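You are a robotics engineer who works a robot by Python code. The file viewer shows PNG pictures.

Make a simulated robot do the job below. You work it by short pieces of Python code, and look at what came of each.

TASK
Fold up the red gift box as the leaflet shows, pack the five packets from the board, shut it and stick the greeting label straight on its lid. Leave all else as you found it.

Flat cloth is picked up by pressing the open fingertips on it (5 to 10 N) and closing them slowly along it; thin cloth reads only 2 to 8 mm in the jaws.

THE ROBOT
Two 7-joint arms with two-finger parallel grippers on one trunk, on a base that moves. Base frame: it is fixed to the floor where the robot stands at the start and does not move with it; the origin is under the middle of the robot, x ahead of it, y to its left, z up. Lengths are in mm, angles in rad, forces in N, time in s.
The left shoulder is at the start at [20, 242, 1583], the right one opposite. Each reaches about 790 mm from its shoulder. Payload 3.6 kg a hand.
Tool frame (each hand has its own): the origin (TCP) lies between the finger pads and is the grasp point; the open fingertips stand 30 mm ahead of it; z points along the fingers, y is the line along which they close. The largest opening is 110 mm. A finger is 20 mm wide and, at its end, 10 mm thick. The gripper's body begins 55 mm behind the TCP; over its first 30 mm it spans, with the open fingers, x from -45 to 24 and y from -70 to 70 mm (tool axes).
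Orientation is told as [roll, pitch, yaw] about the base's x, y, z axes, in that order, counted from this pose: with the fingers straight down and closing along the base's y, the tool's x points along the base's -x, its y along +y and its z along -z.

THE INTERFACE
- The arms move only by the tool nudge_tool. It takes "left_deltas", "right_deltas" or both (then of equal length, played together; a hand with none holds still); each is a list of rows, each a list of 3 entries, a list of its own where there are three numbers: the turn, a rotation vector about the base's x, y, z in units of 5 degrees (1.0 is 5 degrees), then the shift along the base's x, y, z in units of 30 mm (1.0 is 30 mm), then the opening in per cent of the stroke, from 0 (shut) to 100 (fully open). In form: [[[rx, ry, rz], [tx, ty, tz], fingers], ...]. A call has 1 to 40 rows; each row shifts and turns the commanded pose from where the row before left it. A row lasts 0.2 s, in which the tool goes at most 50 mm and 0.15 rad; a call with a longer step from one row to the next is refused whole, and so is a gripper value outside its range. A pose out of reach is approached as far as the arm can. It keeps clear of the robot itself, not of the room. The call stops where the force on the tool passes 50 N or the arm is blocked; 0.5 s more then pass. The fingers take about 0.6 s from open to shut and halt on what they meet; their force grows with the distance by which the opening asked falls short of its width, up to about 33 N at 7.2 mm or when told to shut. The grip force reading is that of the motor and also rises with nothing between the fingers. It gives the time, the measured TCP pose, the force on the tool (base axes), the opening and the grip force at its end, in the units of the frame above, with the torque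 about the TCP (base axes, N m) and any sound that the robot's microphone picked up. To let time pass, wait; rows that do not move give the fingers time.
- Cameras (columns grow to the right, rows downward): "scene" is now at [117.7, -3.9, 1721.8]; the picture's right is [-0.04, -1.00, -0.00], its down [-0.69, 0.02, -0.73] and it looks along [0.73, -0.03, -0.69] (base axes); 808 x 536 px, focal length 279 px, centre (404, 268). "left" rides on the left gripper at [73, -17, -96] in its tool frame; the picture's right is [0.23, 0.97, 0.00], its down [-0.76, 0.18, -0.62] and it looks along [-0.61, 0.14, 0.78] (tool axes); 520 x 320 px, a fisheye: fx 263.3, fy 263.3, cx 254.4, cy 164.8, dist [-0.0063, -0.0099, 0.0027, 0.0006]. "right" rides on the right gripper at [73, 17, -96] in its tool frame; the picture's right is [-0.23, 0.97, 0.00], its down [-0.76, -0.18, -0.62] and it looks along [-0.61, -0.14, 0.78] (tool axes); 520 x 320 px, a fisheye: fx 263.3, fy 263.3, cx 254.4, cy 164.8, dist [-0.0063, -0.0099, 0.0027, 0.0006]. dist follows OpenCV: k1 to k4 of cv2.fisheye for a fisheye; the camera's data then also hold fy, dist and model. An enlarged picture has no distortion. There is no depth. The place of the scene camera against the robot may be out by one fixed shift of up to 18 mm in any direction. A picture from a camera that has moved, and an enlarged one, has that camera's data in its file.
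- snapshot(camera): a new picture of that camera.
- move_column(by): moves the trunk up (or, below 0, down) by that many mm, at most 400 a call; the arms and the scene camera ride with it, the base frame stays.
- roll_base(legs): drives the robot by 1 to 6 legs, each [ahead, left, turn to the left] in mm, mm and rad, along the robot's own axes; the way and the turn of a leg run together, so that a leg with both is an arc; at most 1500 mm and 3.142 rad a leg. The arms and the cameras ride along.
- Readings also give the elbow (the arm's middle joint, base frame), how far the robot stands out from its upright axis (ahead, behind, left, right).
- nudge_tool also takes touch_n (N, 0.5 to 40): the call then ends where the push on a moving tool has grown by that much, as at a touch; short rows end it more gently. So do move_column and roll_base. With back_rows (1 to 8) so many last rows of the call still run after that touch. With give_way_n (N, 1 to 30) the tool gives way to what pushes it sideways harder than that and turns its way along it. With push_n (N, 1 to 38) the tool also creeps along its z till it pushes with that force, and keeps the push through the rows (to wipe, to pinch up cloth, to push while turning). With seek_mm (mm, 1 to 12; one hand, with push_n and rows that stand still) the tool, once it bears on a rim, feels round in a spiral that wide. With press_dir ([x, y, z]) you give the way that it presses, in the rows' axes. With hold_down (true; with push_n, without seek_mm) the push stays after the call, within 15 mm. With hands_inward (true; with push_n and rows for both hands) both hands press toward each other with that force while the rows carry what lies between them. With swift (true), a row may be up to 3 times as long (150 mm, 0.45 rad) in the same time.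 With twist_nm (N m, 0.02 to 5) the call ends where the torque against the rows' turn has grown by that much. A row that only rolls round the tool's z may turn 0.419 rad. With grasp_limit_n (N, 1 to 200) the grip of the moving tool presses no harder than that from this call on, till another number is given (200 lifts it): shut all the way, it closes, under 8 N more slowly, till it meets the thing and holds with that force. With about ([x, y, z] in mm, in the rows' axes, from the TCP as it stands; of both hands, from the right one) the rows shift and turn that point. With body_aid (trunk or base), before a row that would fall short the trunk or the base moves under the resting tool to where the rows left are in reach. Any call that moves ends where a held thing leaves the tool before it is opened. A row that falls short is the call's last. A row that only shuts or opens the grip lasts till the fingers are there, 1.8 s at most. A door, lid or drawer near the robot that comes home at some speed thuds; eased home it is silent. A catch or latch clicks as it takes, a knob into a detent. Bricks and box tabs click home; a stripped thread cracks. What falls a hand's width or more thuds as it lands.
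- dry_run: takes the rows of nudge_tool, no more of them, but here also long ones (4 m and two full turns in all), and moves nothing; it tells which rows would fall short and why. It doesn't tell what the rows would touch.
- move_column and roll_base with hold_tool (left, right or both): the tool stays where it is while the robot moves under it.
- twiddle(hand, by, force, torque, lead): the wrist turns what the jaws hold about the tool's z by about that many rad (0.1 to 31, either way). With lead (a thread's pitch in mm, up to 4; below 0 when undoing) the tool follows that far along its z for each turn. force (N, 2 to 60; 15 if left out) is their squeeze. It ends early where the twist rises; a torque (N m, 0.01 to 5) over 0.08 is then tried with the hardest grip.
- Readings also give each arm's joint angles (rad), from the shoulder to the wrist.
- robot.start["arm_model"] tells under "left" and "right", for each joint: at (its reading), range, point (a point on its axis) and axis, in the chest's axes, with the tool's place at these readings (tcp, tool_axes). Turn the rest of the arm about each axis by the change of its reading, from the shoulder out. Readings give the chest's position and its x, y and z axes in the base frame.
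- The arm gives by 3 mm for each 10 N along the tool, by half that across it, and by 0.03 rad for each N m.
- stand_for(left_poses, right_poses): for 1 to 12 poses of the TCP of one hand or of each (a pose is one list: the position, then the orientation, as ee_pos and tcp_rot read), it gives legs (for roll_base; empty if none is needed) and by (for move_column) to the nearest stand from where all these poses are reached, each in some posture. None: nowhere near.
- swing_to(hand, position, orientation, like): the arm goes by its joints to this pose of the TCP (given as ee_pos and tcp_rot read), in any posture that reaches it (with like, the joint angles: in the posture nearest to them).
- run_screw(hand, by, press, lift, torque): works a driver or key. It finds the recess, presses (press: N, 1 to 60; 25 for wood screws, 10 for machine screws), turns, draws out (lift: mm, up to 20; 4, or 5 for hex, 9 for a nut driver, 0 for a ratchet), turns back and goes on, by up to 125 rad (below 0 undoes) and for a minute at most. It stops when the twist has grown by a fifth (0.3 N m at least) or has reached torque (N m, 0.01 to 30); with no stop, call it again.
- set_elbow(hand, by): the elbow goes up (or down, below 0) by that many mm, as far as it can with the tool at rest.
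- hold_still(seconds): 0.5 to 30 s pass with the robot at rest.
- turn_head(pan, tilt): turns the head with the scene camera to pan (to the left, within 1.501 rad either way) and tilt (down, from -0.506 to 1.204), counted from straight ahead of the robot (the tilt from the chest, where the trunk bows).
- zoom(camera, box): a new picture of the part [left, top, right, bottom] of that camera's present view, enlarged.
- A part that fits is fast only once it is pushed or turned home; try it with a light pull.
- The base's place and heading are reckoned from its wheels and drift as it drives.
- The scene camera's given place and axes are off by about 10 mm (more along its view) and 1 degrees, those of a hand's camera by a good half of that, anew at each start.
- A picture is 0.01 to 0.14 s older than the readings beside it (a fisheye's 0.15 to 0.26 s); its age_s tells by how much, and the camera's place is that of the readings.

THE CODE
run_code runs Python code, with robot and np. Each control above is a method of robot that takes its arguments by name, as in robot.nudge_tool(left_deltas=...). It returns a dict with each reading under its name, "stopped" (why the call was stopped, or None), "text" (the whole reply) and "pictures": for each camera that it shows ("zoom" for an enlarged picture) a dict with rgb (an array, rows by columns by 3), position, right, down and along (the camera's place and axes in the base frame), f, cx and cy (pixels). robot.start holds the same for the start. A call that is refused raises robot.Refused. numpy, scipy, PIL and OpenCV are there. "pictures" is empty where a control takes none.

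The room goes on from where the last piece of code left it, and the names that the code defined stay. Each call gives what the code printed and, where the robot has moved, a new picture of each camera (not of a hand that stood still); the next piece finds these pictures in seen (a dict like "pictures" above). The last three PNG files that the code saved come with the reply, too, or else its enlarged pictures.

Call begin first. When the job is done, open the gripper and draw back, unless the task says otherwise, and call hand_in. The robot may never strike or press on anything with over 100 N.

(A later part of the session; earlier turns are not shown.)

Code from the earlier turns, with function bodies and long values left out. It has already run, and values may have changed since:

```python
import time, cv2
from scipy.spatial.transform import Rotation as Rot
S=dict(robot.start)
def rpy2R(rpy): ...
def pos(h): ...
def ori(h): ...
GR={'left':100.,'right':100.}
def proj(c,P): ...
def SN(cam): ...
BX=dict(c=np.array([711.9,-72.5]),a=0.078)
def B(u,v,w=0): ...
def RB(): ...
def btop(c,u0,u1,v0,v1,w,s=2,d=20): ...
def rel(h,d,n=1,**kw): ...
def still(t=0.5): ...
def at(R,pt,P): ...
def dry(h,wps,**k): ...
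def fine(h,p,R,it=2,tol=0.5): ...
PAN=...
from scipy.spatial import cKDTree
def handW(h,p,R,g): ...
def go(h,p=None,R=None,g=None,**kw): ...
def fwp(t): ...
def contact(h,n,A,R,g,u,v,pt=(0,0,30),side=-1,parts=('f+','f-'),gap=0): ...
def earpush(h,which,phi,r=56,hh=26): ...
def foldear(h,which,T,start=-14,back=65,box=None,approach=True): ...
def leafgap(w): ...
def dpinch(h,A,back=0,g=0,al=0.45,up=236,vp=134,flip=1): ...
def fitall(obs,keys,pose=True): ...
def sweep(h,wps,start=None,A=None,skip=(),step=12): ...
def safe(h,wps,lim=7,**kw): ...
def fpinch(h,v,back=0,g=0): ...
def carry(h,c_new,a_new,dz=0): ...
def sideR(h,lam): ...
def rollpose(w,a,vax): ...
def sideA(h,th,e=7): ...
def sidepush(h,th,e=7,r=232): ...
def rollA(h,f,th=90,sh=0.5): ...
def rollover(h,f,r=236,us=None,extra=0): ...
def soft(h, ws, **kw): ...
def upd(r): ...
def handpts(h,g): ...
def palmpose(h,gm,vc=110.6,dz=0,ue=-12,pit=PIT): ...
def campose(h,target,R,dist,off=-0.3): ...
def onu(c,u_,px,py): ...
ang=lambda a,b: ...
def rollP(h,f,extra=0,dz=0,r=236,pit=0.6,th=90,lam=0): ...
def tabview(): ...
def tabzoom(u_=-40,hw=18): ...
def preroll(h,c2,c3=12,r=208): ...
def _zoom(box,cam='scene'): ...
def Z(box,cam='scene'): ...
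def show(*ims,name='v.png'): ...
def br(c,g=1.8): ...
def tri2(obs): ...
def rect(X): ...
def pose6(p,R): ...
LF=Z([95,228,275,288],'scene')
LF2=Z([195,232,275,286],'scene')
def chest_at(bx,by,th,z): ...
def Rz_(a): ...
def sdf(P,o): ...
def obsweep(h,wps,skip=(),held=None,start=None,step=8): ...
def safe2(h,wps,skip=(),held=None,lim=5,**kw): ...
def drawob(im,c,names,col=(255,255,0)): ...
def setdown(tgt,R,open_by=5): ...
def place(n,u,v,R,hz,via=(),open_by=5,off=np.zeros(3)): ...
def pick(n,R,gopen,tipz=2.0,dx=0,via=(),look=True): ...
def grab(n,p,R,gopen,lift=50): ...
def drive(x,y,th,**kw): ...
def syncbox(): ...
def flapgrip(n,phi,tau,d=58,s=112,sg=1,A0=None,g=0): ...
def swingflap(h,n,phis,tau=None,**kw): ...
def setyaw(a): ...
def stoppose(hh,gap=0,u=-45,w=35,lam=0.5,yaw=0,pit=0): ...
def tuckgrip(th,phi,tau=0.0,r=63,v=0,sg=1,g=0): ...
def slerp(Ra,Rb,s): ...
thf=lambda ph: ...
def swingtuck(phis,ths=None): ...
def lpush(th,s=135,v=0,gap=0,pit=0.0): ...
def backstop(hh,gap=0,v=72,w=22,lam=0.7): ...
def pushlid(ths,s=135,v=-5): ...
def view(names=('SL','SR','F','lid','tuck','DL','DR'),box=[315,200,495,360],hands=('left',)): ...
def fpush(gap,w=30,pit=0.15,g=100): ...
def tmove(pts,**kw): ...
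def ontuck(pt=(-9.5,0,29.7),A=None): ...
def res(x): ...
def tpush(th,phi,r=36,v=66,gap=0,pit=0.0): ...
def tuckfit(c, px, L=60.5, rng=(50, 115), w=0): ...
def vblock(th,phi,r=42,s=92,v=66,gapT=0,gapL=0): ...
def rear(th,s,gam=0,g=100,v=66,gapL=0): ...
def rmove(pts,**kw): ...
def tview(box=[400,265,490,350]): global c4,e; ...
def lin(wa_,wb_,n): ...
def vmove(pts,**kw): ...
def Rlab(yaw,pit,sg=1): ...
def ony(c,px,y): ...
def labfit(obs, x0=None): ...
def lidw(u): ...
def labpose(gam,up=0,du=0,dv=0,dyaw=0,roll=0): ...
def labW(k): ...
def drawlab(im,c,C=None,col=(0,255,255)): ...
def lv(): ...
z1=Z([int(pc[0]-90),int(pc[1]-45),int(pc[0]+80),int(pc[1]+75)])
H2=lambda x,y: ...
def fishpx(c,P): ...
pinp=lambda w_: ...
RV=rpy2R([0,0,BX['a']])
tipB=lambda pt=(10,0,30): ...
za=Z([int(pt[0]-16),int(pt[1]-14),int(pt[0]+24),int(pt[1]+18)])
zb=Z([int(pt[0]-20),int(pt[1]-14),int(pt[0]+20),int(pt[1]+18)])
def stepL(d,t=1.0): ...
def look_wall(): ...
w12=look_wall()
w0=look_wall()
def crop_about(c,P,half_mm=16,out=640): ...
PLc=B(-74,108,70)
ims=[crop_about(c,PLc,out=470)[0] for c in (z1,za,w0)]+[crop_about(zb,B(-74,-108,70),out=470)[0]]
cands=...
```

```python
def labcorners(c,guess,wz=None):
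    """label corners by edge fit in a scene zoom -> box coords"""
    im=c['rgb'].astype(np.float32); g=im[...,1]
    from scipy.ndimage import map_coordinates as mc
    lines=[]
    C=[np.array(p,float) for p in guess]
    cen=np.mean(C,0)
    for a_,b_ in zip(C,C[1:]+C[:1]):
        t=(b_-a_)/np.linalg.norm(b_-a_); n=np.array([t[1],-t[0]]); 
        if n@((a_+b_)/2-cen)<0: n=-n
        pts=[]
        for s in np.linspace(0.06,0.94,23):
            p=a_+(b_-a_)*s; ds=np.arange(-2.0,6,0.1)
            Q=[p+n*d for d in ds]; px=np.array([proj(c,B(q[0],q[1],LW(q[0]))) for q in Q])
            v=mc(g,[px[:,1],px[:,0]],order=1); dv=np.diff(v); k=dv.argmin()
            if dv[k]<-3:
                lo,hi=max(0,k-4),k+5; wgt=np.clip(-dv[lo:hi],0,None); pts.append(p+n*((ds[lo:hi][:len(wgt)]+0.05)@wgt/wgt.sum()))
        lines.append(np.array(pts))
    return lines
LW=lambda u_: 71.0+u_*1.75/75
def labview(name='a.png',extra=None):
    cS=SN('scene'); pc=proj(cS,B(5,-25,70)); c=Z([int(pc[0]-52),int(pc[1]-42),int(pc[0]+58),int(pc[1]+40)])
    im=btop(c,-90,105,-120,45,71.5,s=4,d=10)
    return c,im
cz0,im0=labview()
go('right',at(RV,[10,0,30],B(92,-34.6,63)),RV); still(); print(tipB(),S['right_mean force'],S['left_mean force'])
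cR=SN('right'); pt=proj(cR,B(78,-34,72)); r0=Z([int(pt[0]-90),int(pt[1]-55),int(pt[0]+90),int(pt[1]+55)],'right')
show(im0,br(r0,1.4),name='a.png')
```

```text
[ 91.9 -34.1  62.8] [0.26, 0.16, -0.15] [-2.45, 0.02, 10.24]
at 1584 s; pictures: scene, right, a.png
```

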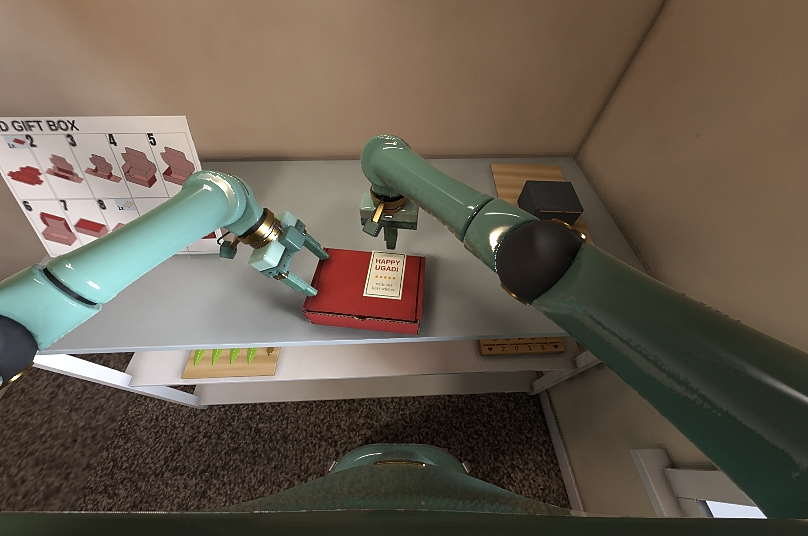

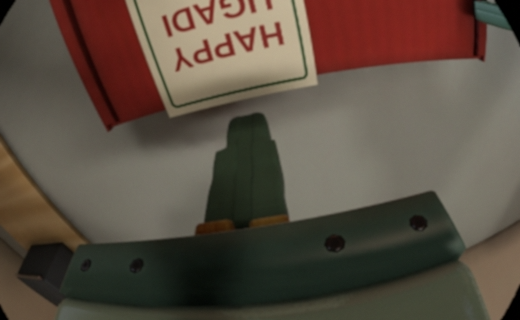

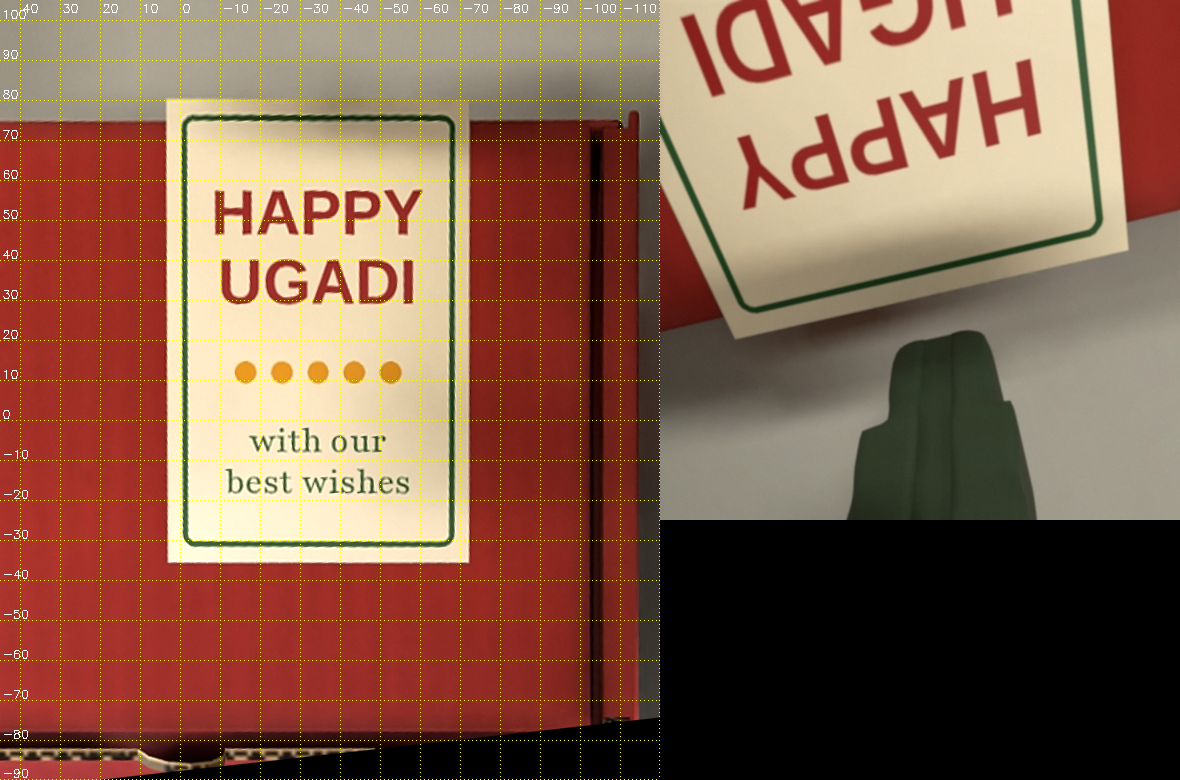

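```python
def labfit(cen,ang=0.0,show_=False):
    cS=SN('scene'); pc=proj(cS,B(0,-25,70)); c=Z([int(pc[0]-52),int(pc[1]-44),int(pc[0]+58),int(pc[1]+48)])
    Rm=np.array([[np.cos(ang),-np.sin(ang)],[np.sin(ang),np.cos(ang)]])
    G=[np.array(cen)+Rm@np.array(p) for p in [(-56,36.5),(-56,-36.5),(56,-36.5),(56,36.5)]]
    L=labcorners(c,G)
    out={}
    for nme,P,ax in zip(('near','right','far','left'),L,(0,1,0,1)):
        if len(P)<5: continue
        x,y=P[:,1-ax],P[:,ax]; keep=np.ones(len(x),bool)
        for it in range(4):
            k=np.polyfit(x[keep]-cen[1-ax],y[keep],1); res=np.abs(np.polyval(k,x-cen[1-ax])-y); keep=res<max(0.25,2*np.median(res))
        out[nme]=(round(k[1],2),round(np.degrees(k[0])*(1 if ax else -1),2),int(keep.sum()))
    return c,out
c_,o_=labfit((22.4,-34.6)); print(o_); n0=o_['near'][0]
du=RB()@[-1,0,0]
rel('right',du*8,4); still(); print(tipB(),S['right_mean force'])
for i in range(8):
    rel('right',du*1.0,1); still(); c_,o_=labfit((22.4,-34.6))
    print(tipB(),S['right_mean force'],o_['near'],S['left_mean force'])
    if n0-o_['near'][0]>0.8 or np.linalg.norm(S['right_mean force'])>1.2: break
show(btop(c_,-90,105,-120,45,71.5,s=4,d=10),name='a.png')
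```

```text
{'near': (np.float64(-34.83), np.float64(-0.05), 23), 'right': (np.float64(-72.23), np.float64(-0.16), 23), 'left': (np.float64(3.42), np.float64(-0.06), 23)}
[ 83.7 -34.1  62.4] [-0.01, 0.09, 0.01]
[ 83.7 -34.2  62.3] [-0.13, -0.19, -0.12] (np.float64(-34.81), np.float64(-0.06), 23) [-1.85, 0.06, 10.38]
[ 82.9 -33.6  63.5] [-0.32, 0.13, -0.15] (np.float64(-34.81), np.float64(-0.07), 23) [-2.16, 0.11, 10.14]
[ 81.1 -33.8  63.5] [0.15, -0.05, 0.46] (np.float64(-34.81), np.float64(-0.06), 23) [-2.25, 0.64, 10.13]
[ 79.9 -34.2  64.1] [-0.08, 0.16, 0.05] (np.float64(-34.81), np.float64(-0.07), 23) [-2.15, 0.27, 10.1]
[ 79.9 -34.1  64.1] [0.29, -0.15, -0.14] (np.float64(-34.8), np.float64(-0.08), 23) [-2.06, 0.26, 10.09]
[ 79.  -33.   62.8] [0.3, 0.09, -0.3] (np.float64(-35.17), np.float64(-0.04), 23) [-2.09, 0.36, 9.74]
[ 77.5 -33.9  62.9] [-0.4, -0.03, 0.16] (np.float64(-36.27), np.float64(0.02), 23) [-2.02, 0.0, 9.73]
at 1592 s; pictures: scene, right, a.png
```

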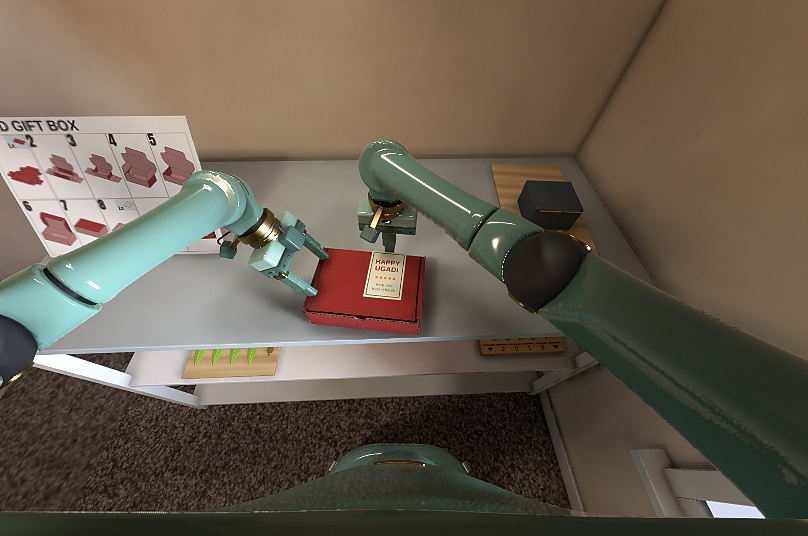

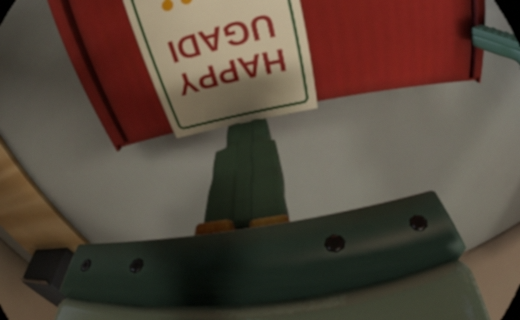

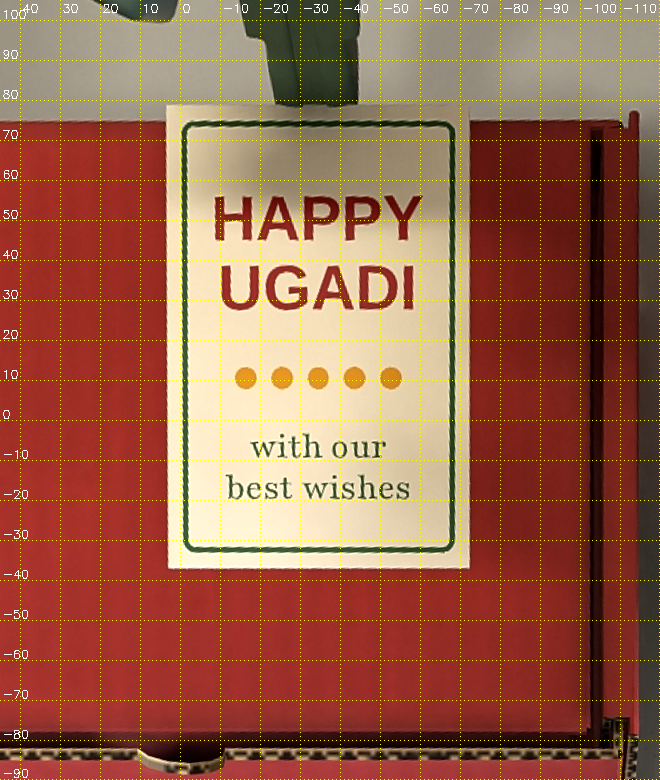

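```python
for i in range(6):
    rel('right',du*0.9,1); still(); c_,o_=labfit((20,-34.6))
    print(tipB(),S['right_mean force'],o_['near'],S['left_mean force'])
    if np.linalg.norm(S['right_mean force'])>0.8: break
rel('right',-du*6,2); rel('right',[0,0,45],3)
RS=Rot.from_rotvec(RB()@[-0.28,0,0]).as_matrix()@rpy2R([0,0,BX['a']+np.pi/2]); print((RB().T@RS).round(2))
sidep=lambda u_,v_,w_: at(RS,[-10,0,30],B(u_,v_,w_))
wp=[(sidep(44,-80,110),RS,0),(sidep(44,-80,82),RS,0)]
print(sweep('right',wp)); dry('right',wp)
HL=np.vstack(list(handW('left',pos('left'),ori('left'),GR['left']).values())); HR=np.vstack(list(handW('right',sidep(34,-57,72),RS,0).values()))
print(cKDTree(HL).query(HR)[0].min())
```

```text
[ 76.4 -31.8  63.2] [0.14, -0.15, -0.32] (np.float64(-37.56), np.float64(0.27), 23) [-2.0, 0.44, 10.18]
[ 75.3 -33.   62.6] [0.75, -0.22, -0.29] (np.float64(-38.41), np.float64(0.23), 23) [-1.98, 0.25, 9.94]
[[-0.   -1.    0.  ]
 [-0.96  0.   -0.28]
 [ 0.28 -0.   -0.96]]
(np.float64(9.7), 'f-/lid s=1.00')
every row is in reach
86.21885664426675
at 1596 s; pictures: scene, right, 1991_zoom.png, 1995_zoom.png
```

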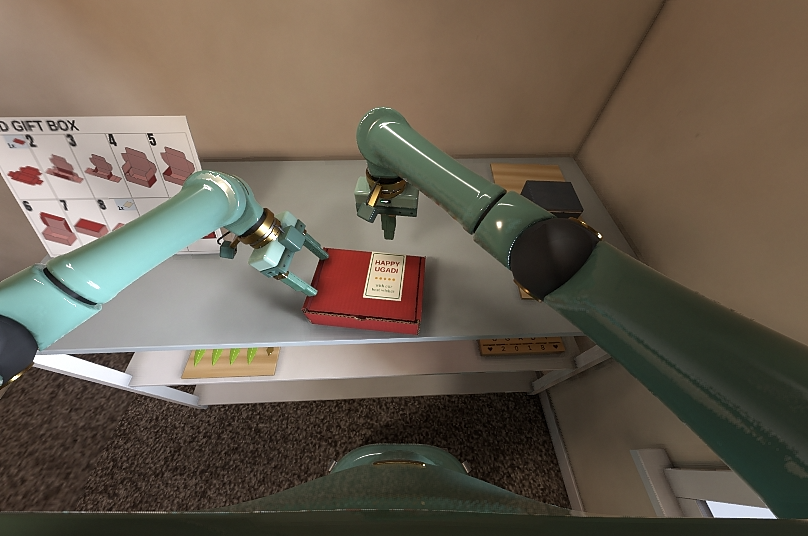

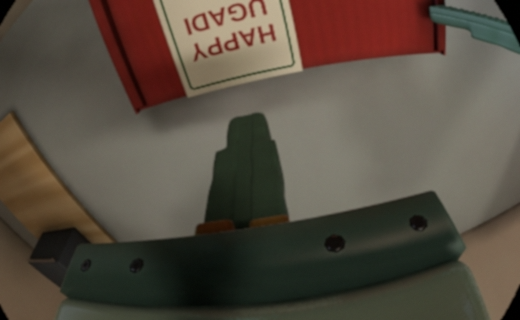

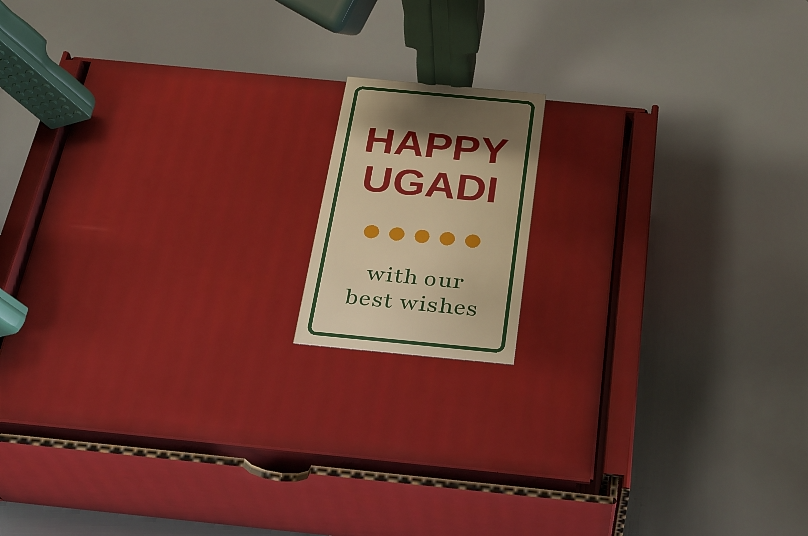

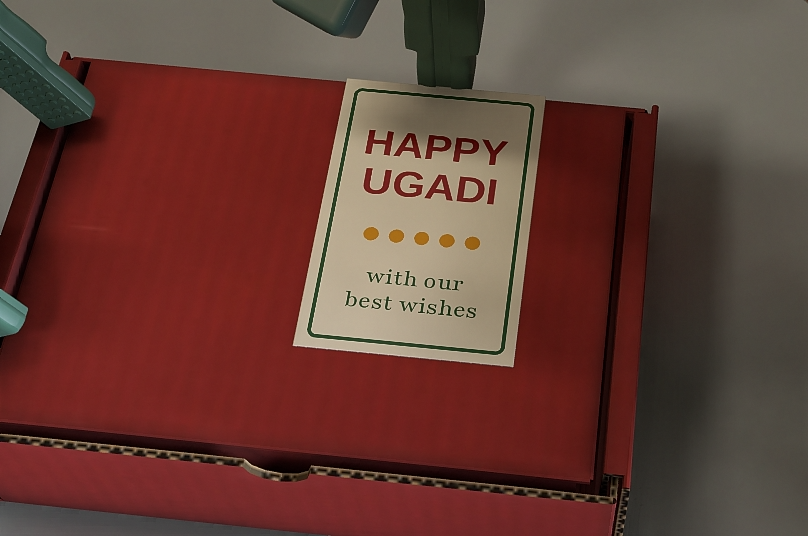

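```python
safe('right',wp); fine('right',wp[-1][0],RS)
tS=lambda: tipB((-10,0,30))
print(tS(),np.degrees(Rot.from_matrix(ori('right')@RS.T).as_rotvec()).round(2),S['right_joint angles'],S['right_elbow'],S['left_mean force'])
c_,o_=labfit((18.5,-34.4)); print(o_)
rel('right',[0,0,-7],4); still(); print(tS(),S['right_mean force'])
for i in range(10):
    rel('right',[0,0,-0.8],1); still(); print(tS(),S['right_mean force'])
    if S['right_mean force'][2]>2.2: break
c_,o_=labfit((18.5,-34.4)); print(o_)
cR=SN('right'); r0=Z([170,40,340,150],'right')
show(br(c_,1.5),br(r0,1.6),name='a.png')
```

```text
[ 41.9 -78.6  83.3] [0.32 0.36 0.25] [1.162, -0.045, -1.232, 1.105, 1.742, -2.398, 0.456] [435.3, -285.4, 1078.8] [0.14, 0.15, 10.17]
{'near': (np.float64(-38.38), np.float64(0.24), 23), 'right': (np.float64(-72.16), np.float64(0.16), 20), 'far': (np.float64(77.07), np.float64(3.49), 12), 'left': (np.float64(3.46), np.float64(0.2), 23)}
[ 42.5 -79.2  75.9] [0.0, 0.01, -0.27]
[ 43.8 -77.8  74.7] [-0.1, 0.07, -0.04]
[ 43.8 -77.9  74.7] [-0.08, 0.49, 0.12]
[ 41.6 -78.8  72.8] [0.29, -0.12, 0.0]
[ 42.1 -79.6  73. ] [-0.18, 0.13, -0.06]
[ 42.1 -79.7  73. ] [0.29, -0.13, -0.28]
[ 43.1 -78.5  71.7] [0.08, -0.4, -0.12]
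[ 42.7 -78.7  70.8] [-0.12, -0.4, 0.86]
[ 42.7 -78.7  70.7] [-0.42, -0.67, 3.75]
{'near': (np.float64(-38.43), np.float64(0.25), 23), 'right': (np.float64(-72.11), np.float64(0.16), 18), 'far': (np.float64(75.78), np.float64(0.22), 5), 'left': (np.float64(3.51), np.float64(0.2), 23)}
at 1611 s; pictures: scene, right, a.png
```

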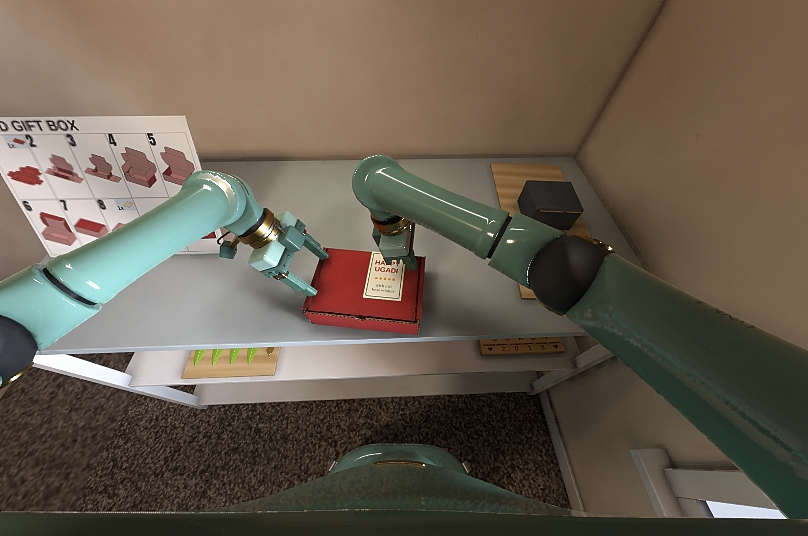

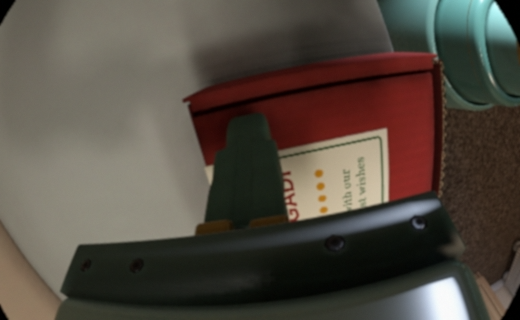

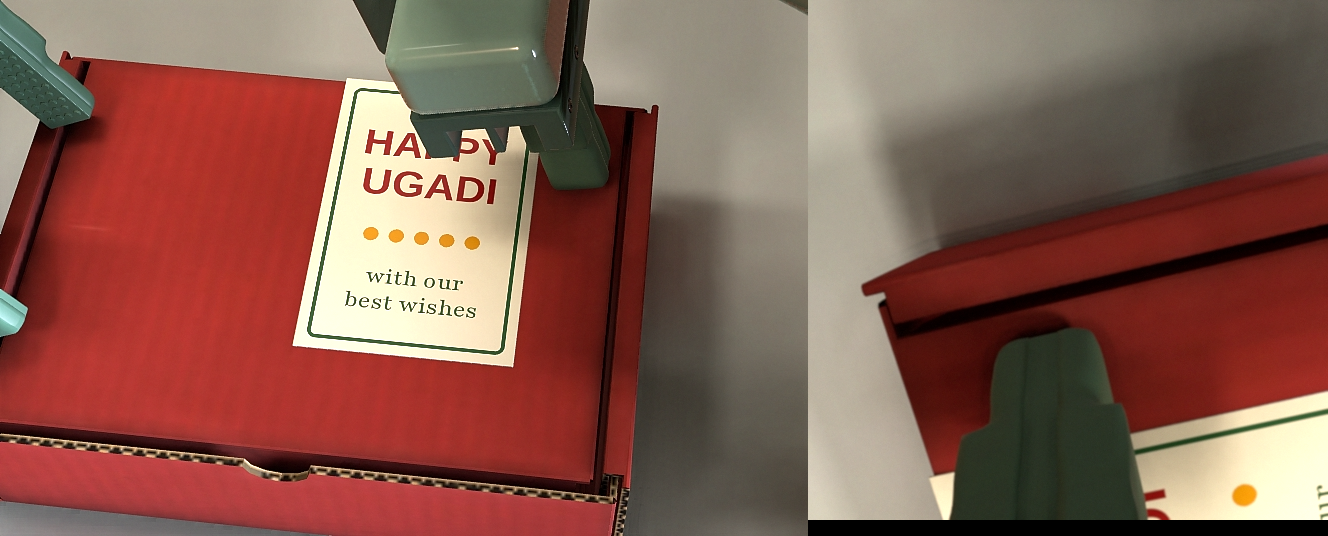

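```python
LC=np.array([18.6,-34.3]); LA=0.003
def labupd():
    global LC,LA
    c,o=labfit(LC,LA)
    angs=[o[k][1] for k in ('near','left','right') if k in o and o[k][2]>=14]
    if angs: LA=np.radians(np.median(angs))
    cen0=LC.copy()
    if 'left' in o and 'near' in o:
        v_=o['left'][0]-37.85/np.cos(LA); u_=o['near'][0]+57/np.cos(LA)
        # intercepts were taken at the old centre
        LC=np.array([u_-np.tan(LA)*(v_-cen0[1]), v_+np.tan(LA)*(u_-cen0[0])])
    return c,o
def slide(d,Ft=3.2,tip=tS):
    dz=np.clip((S['right_mean force'][2]-Ft)*0.25,-0.5,0.6)+d[0]*0.023
    rel('right',RB()@[d[0],d[1],dz],1); still(); c,o=labupd()
    print(tip(),S['right_mean force'],'lab',LC.round(1),round(np.degrees(LA),2),'L',S['left_mean force'])
    return c
for i in range(5):
    c_=slide((0,1.8))
    if LC[1]>-33.6: break
show(br(c_,1.5),name='a.png')
```

```text
[ 43.3 -78.9  69.6] [-1.07, -3.15, 4.42] lab [ 18.6 -34.4] 0.21 L [1.26, 0.44, 9.38]
[ 42.  -76.2  71.6] [-0.2, -0.64, 0.89] lab [ 18.7 -34.3] 0.25 L [0.49, -0.18, 9.85]
[ 43.1 -74.3  70.1] [-1.05, -1.92, 3.11] lab [ 18.7 -34.4] 0.22 L [0.74, 0.39, 9.47]
[ 42.9 -73.   70.1] [-0.99, -2.42, 3.55] lab [ 18.6 -34.4] 0.24 L [1.39, 0.26, 9.26]
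[ 42.8 -71.4  71. ] [-1.05, -4.06, 4.33] lab [ 18.6 -34.1] 0.42 L [0.85, 0.38, 9.17]
at 1616 s; pictures: scene, right, a.png
```

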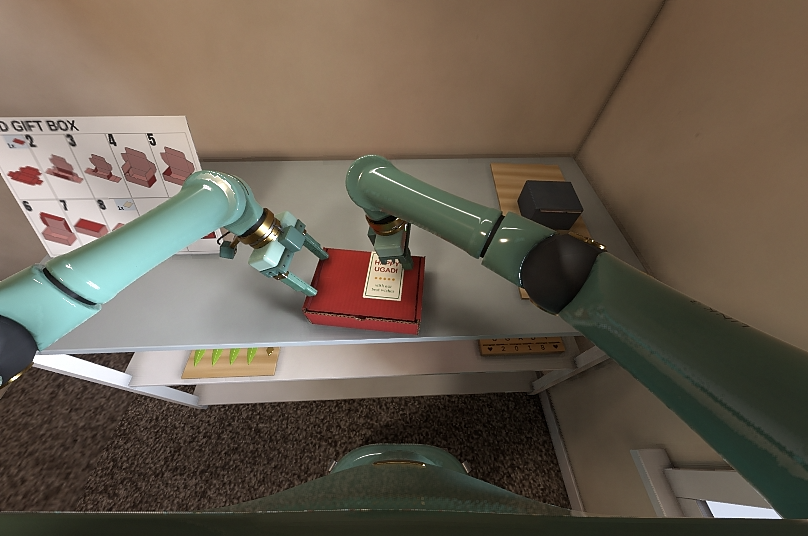

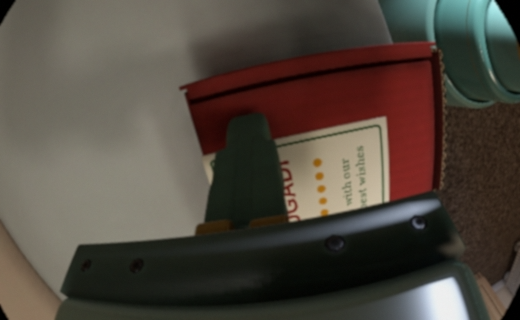

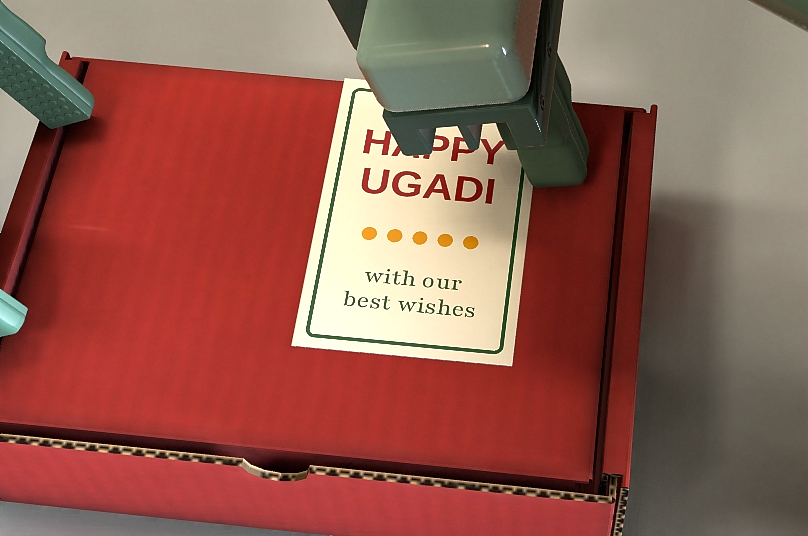

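```python
for i in range(3):
    before=LC.copy(); c_=slide((-1.2,1.4),Ft=3.8)
    if abs(LA)>0.03: break
show(br(c_,1.5),name='a.png')
```

```text
[ 42.7 -71.2  71. ] [0.1, -6.13, 4.79] lab [ 18.6 -34.1] 0.43 L [0.24, 1.14, 9.32]
[ 40.1 -67.3  70.2] [1.37, -0.78, 2.82] lab [ 18.7 -33.9] 0.36 L [0.36, -0.31, 10.1]
[ 40.8 -65.7  71.2] [0.68, -2.11, 3.55] lab [ 18.7 -33.9] 0.34 L [-0.12, 0.11, 9.75]
at 1619 s; pictures: scene, right, a.png
```

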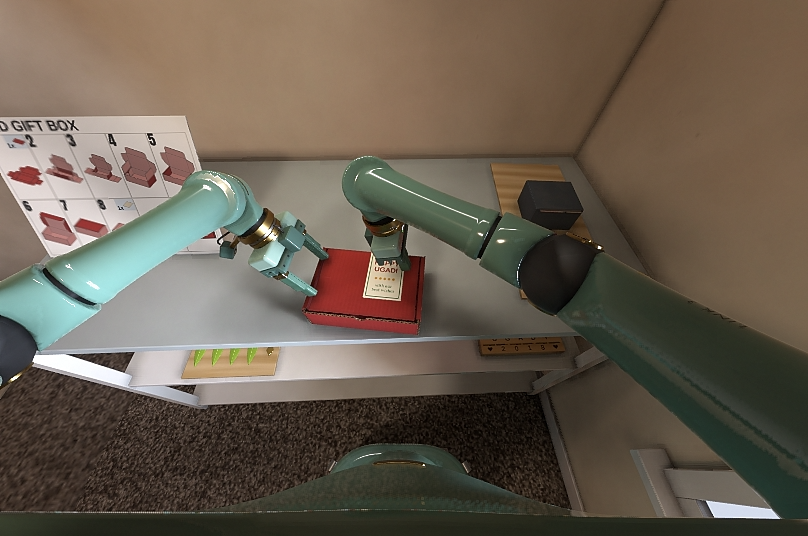

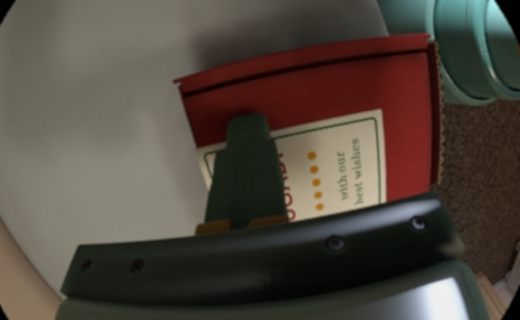

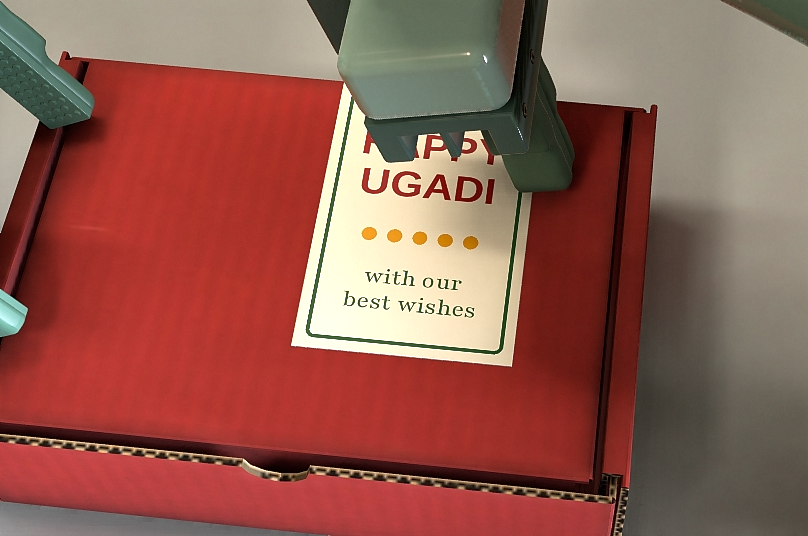

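```python
rel('right',RB()@[0,-0.8,3],1); rel('right',[0,0,35],3); still()
wp=[(at(RV,[10,0,30],B(90,-34,115)),RV,0)]
print(sweep('right',wp)); safe('right',wp); still()
c_,o_=labupd(); print(o_,LC,np.degrees(LA),S['left_mean force'])
cR=SN('right'); pt=proj(cR,B(70,-34,72)); r0=Z([int(pt[0]-80),max(0,int(pt[1]-50)),int(pt[0]+80),int(pt[1]+50)],'right')
show(btop(c_,-90,105,-120,45,71.8,s=4,d=10),br(r0,1.4),name='a.png')
```

```text
(np.float64(35.8), 'f-/lid s=0.05')
{'near': (np.float64(-38.33), np.float64(0.41), 23), 'right': (np.float64(-71.72), np.float64(0.31), 23), 'far': (np.float64(75.8), np.float64(0.24), 18), 'left': (np.float64(3.92), np.float64(0.37), 23)} [ 18.67164103 -33.93085224] 0.37 [0.02, 0.14, 10.1]
at 1624 s; pictures: scene, right, a.png
```

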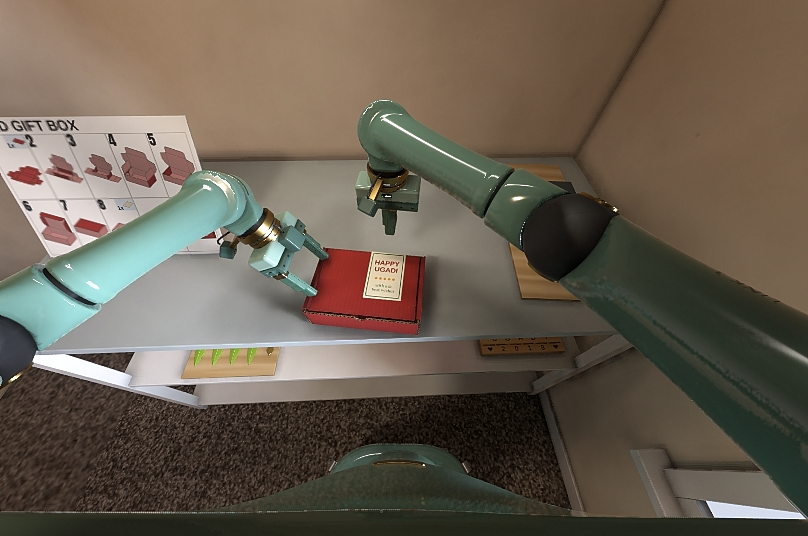

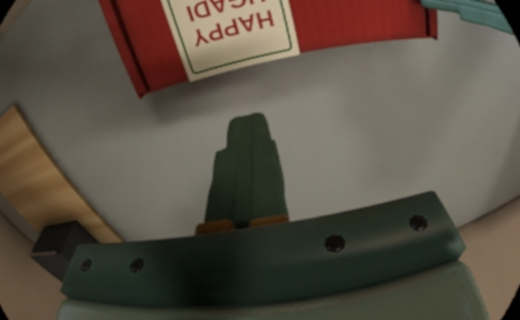

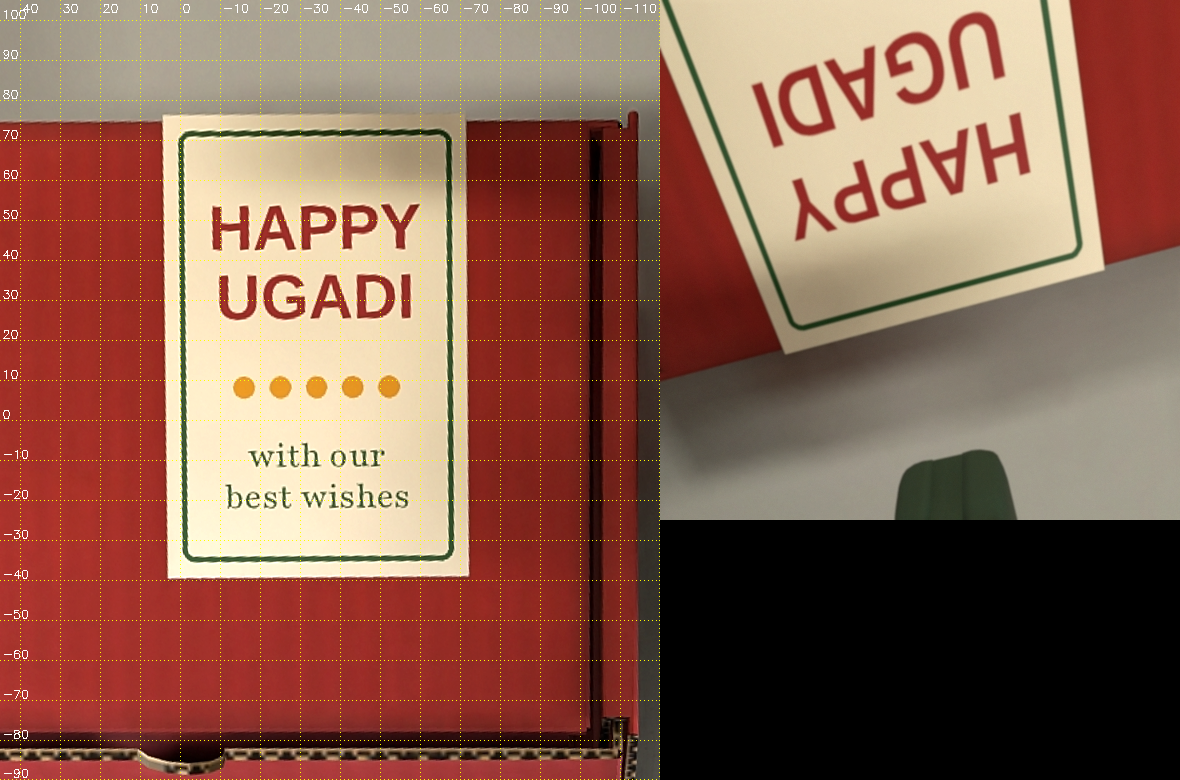

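```python
show(br(LF,1.1),br(LF2,1.1),name='b.png')
RP=Rot.from_rotvec(RB()@[0,-0.023,0]).as_matrix()@RV
tC=lambda: tipB((0,0,30))
pinch=lambda u_,v_,w_,R_=None: at(RP if R_ is None else R_,[0,0,30],B(u_,v_,w_))
wp=[(pinch(19,-34,105),RP,80),(pinch(19,-34,80),RP,80)]
print(sweep('right',wp)); safe('right',wp,lim=5); fine('right',wp[-1][0],RP)
print(tC(),np.degrees(RB().T@Rot.from_matrix(ori('right')@RP.T).as_rotvec()).round(2),S['right_opening'],S['right_moment'],S['right_mean force'])
c_,o_=labupd()
cR=SN('right'); r0=Z([110,40,400,200],'right')
show(br(c_,1.5),br(r0,1.5),name='a.png')
```

```text
(np.float64(8.8), 'f-/lid s=1.00')
[ 20.2 -32.7  81.3] [ 0.06 -0.4   0.01] 87.6 [0.0, 0.01, 0.02] [0.13, -0.08, 0.06]
at 1628 s; pictures: scene, right, b.png, a.png
```

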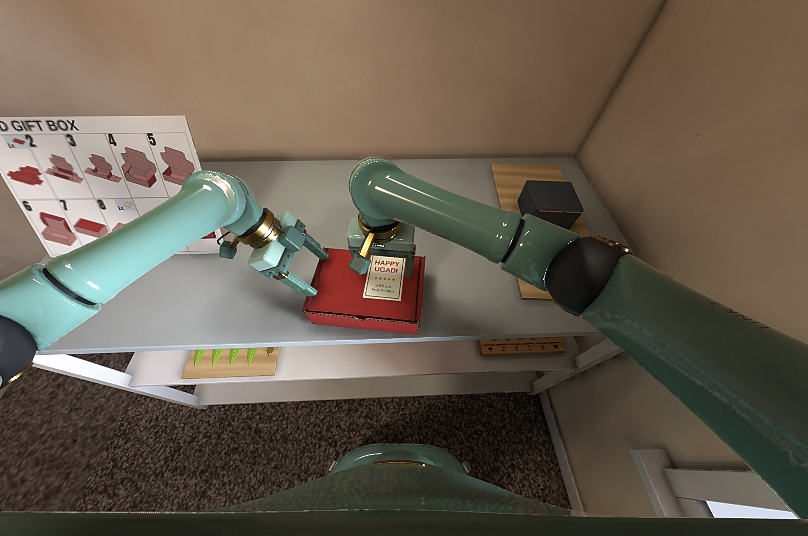

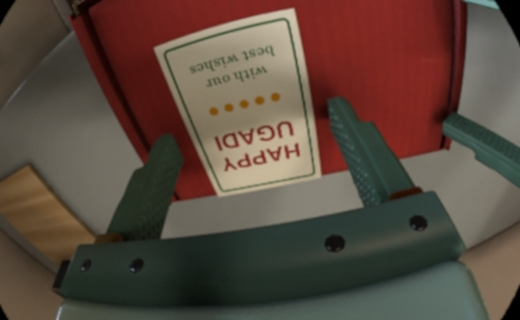

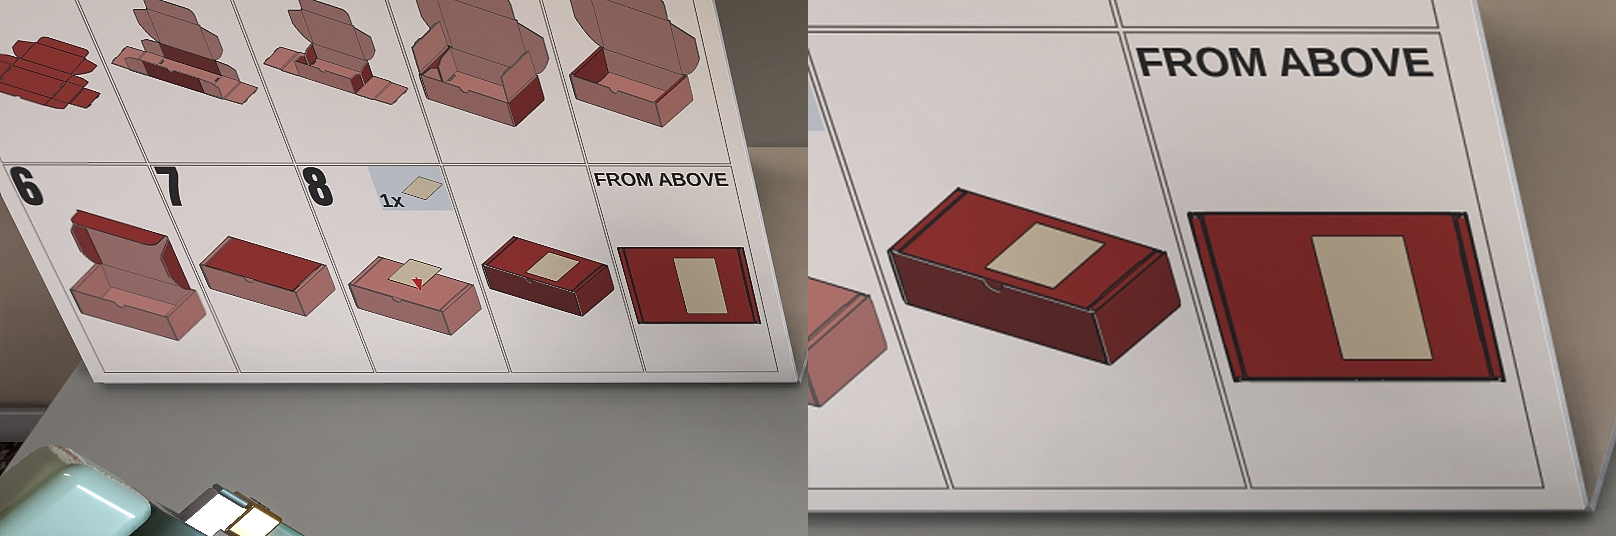

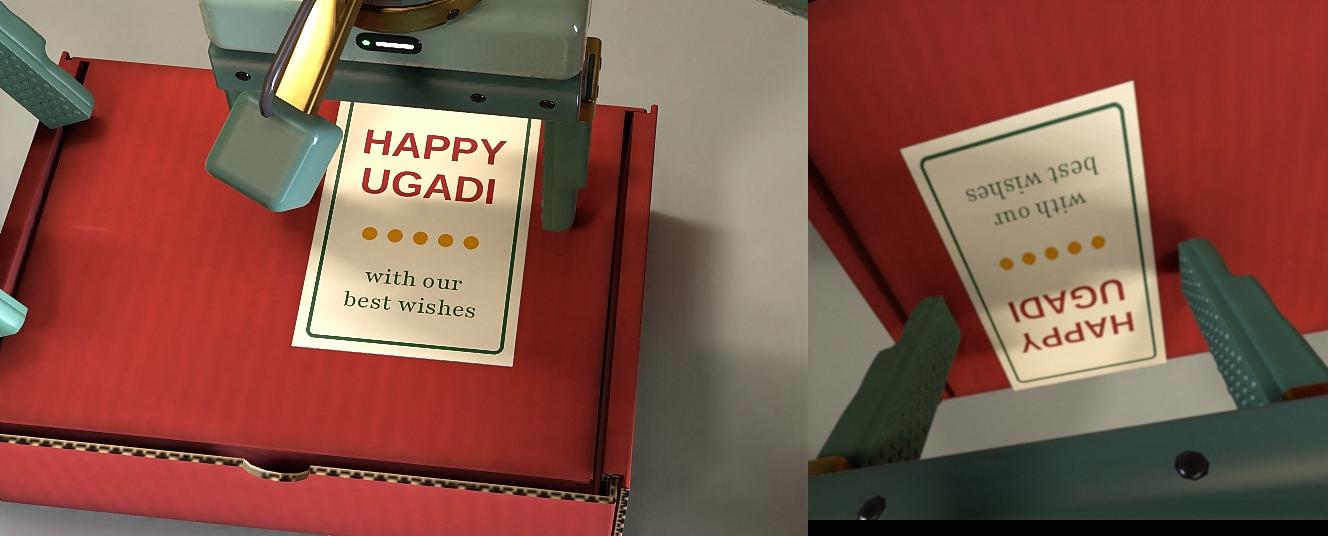

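```python
def mom(h='right',n=6):
    M=[]
    for i in range(n): still(); M.append(S[h+'_moment'])
    return (RB().T@np.mean(M,0)).round(3)
M0=mom(); print(M0)
rel('right',RB()@[0,-0.5,-7],4); still(); print(tC(),S['right_mean force'])
for i in range(10):
    rel('right',[0,0,-0.8],1); still(); print(tC(),S['right_mean force'],S['right_moment'])
    if S['right_mean force'][2]>3: break
print(mom()-M0)
c_,o_=labupd(); print(o_)
cR=SN('right'); r0=Z([110,40,400,200],'right')
show(br(c_,1.5),br(r0,1.5),name='a.png')
```

```text
[-0.01  -0.001  0.005]
[ 20.2 -33.8  72.5] [-0.01, 0.03, 0.37]
[ 20.3 -33.9  72.5] [-0.25, 0.14, -0.31] [0.03, -0.02, 0.01]
[ 19.5 -33.6  71.7] [0.26, 0.24, -0.05] [-0.01, -0.01, 0.03]
[ 20.1 -34.5  70.5] [0.0, -0.03, 0.26] [-0.03, 0.0, 0.0]
[ 20.2 -33.4  69.6] [-0.26, 0.11, 0.45] [0.02, 0.01, -0.03]
[ 20.5 -33.4  69.3] [0.09, -0.58, 1.84] [0.04, -0.02, 0.01]
[ 20.4 -33.4  69.3] [0.11, -0.3, 3.52] [0.0, 0.02, 0.02]
[ 0.011 -0.006 -0.013]
{'near': (np.float64(-38.39), np.float64(0.37), 23), 'right': (np.float64(-71.67), np.float64(0.31), 19), 'far': (np.float64(75.49), np.float64(-6.28), 9), 'left': (np.float64(4.66), np.float64(1.62), 15)}
at 1641 s; pictures: scene, right, a.png
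```

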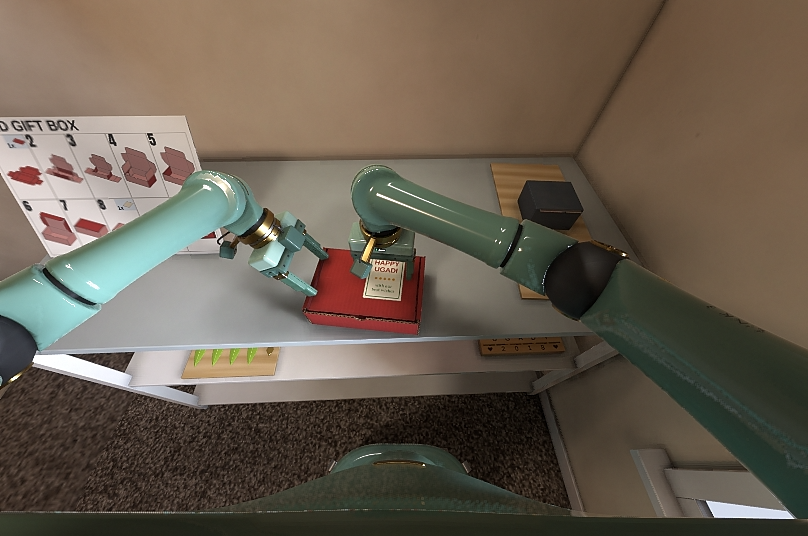

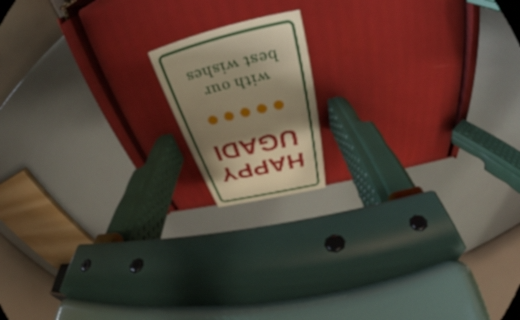

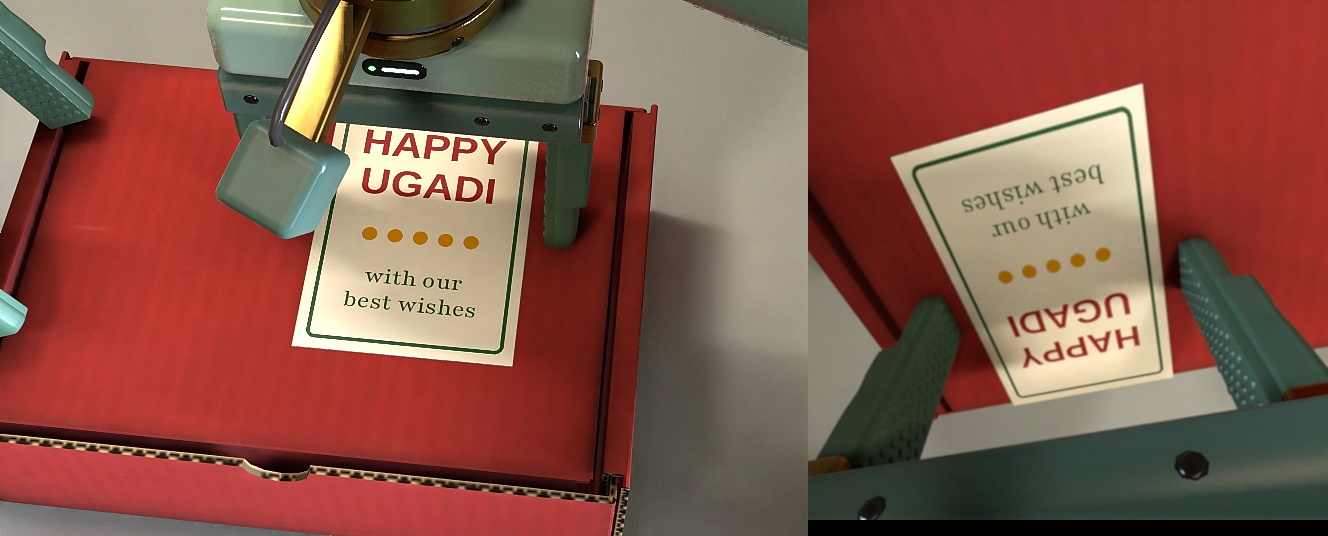

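```python
LC=np.array([18.65,-33.9])
def edges():
    c,o=labfit(LC,LA); return c,{k:tuple(map(float,o[k][:2])) for k in ('near','right') if k in o}
for i in range(2):
    rel('right',RB()@[0,2,0],1); still(); print(tC(),S['right_mean force'],S['right_moment'])
c_,e_=edges(); print(e_)
cR=SN('right'); r0=Z([130,90,230,190],'right'); r1=Z([290,60,390,160],'right')
show(br(c_,1.5),br(r0,1.7),br(r1,1.7),name='a.png')
```

```text
[ 20.1 -32.5  68.8] [-0.65, -1.87, 3.96] [0.03, -0.03, 0.0]
[ 20.1 -31.4  70. ] [-0.79, -2.05, 3.56] [0.04, 0.01, -0.04]
{'near': (-38.39, 0.39), 'right': (-71.57, 0.47)}
at 1644 s; pictures: scene, right, a.png
```

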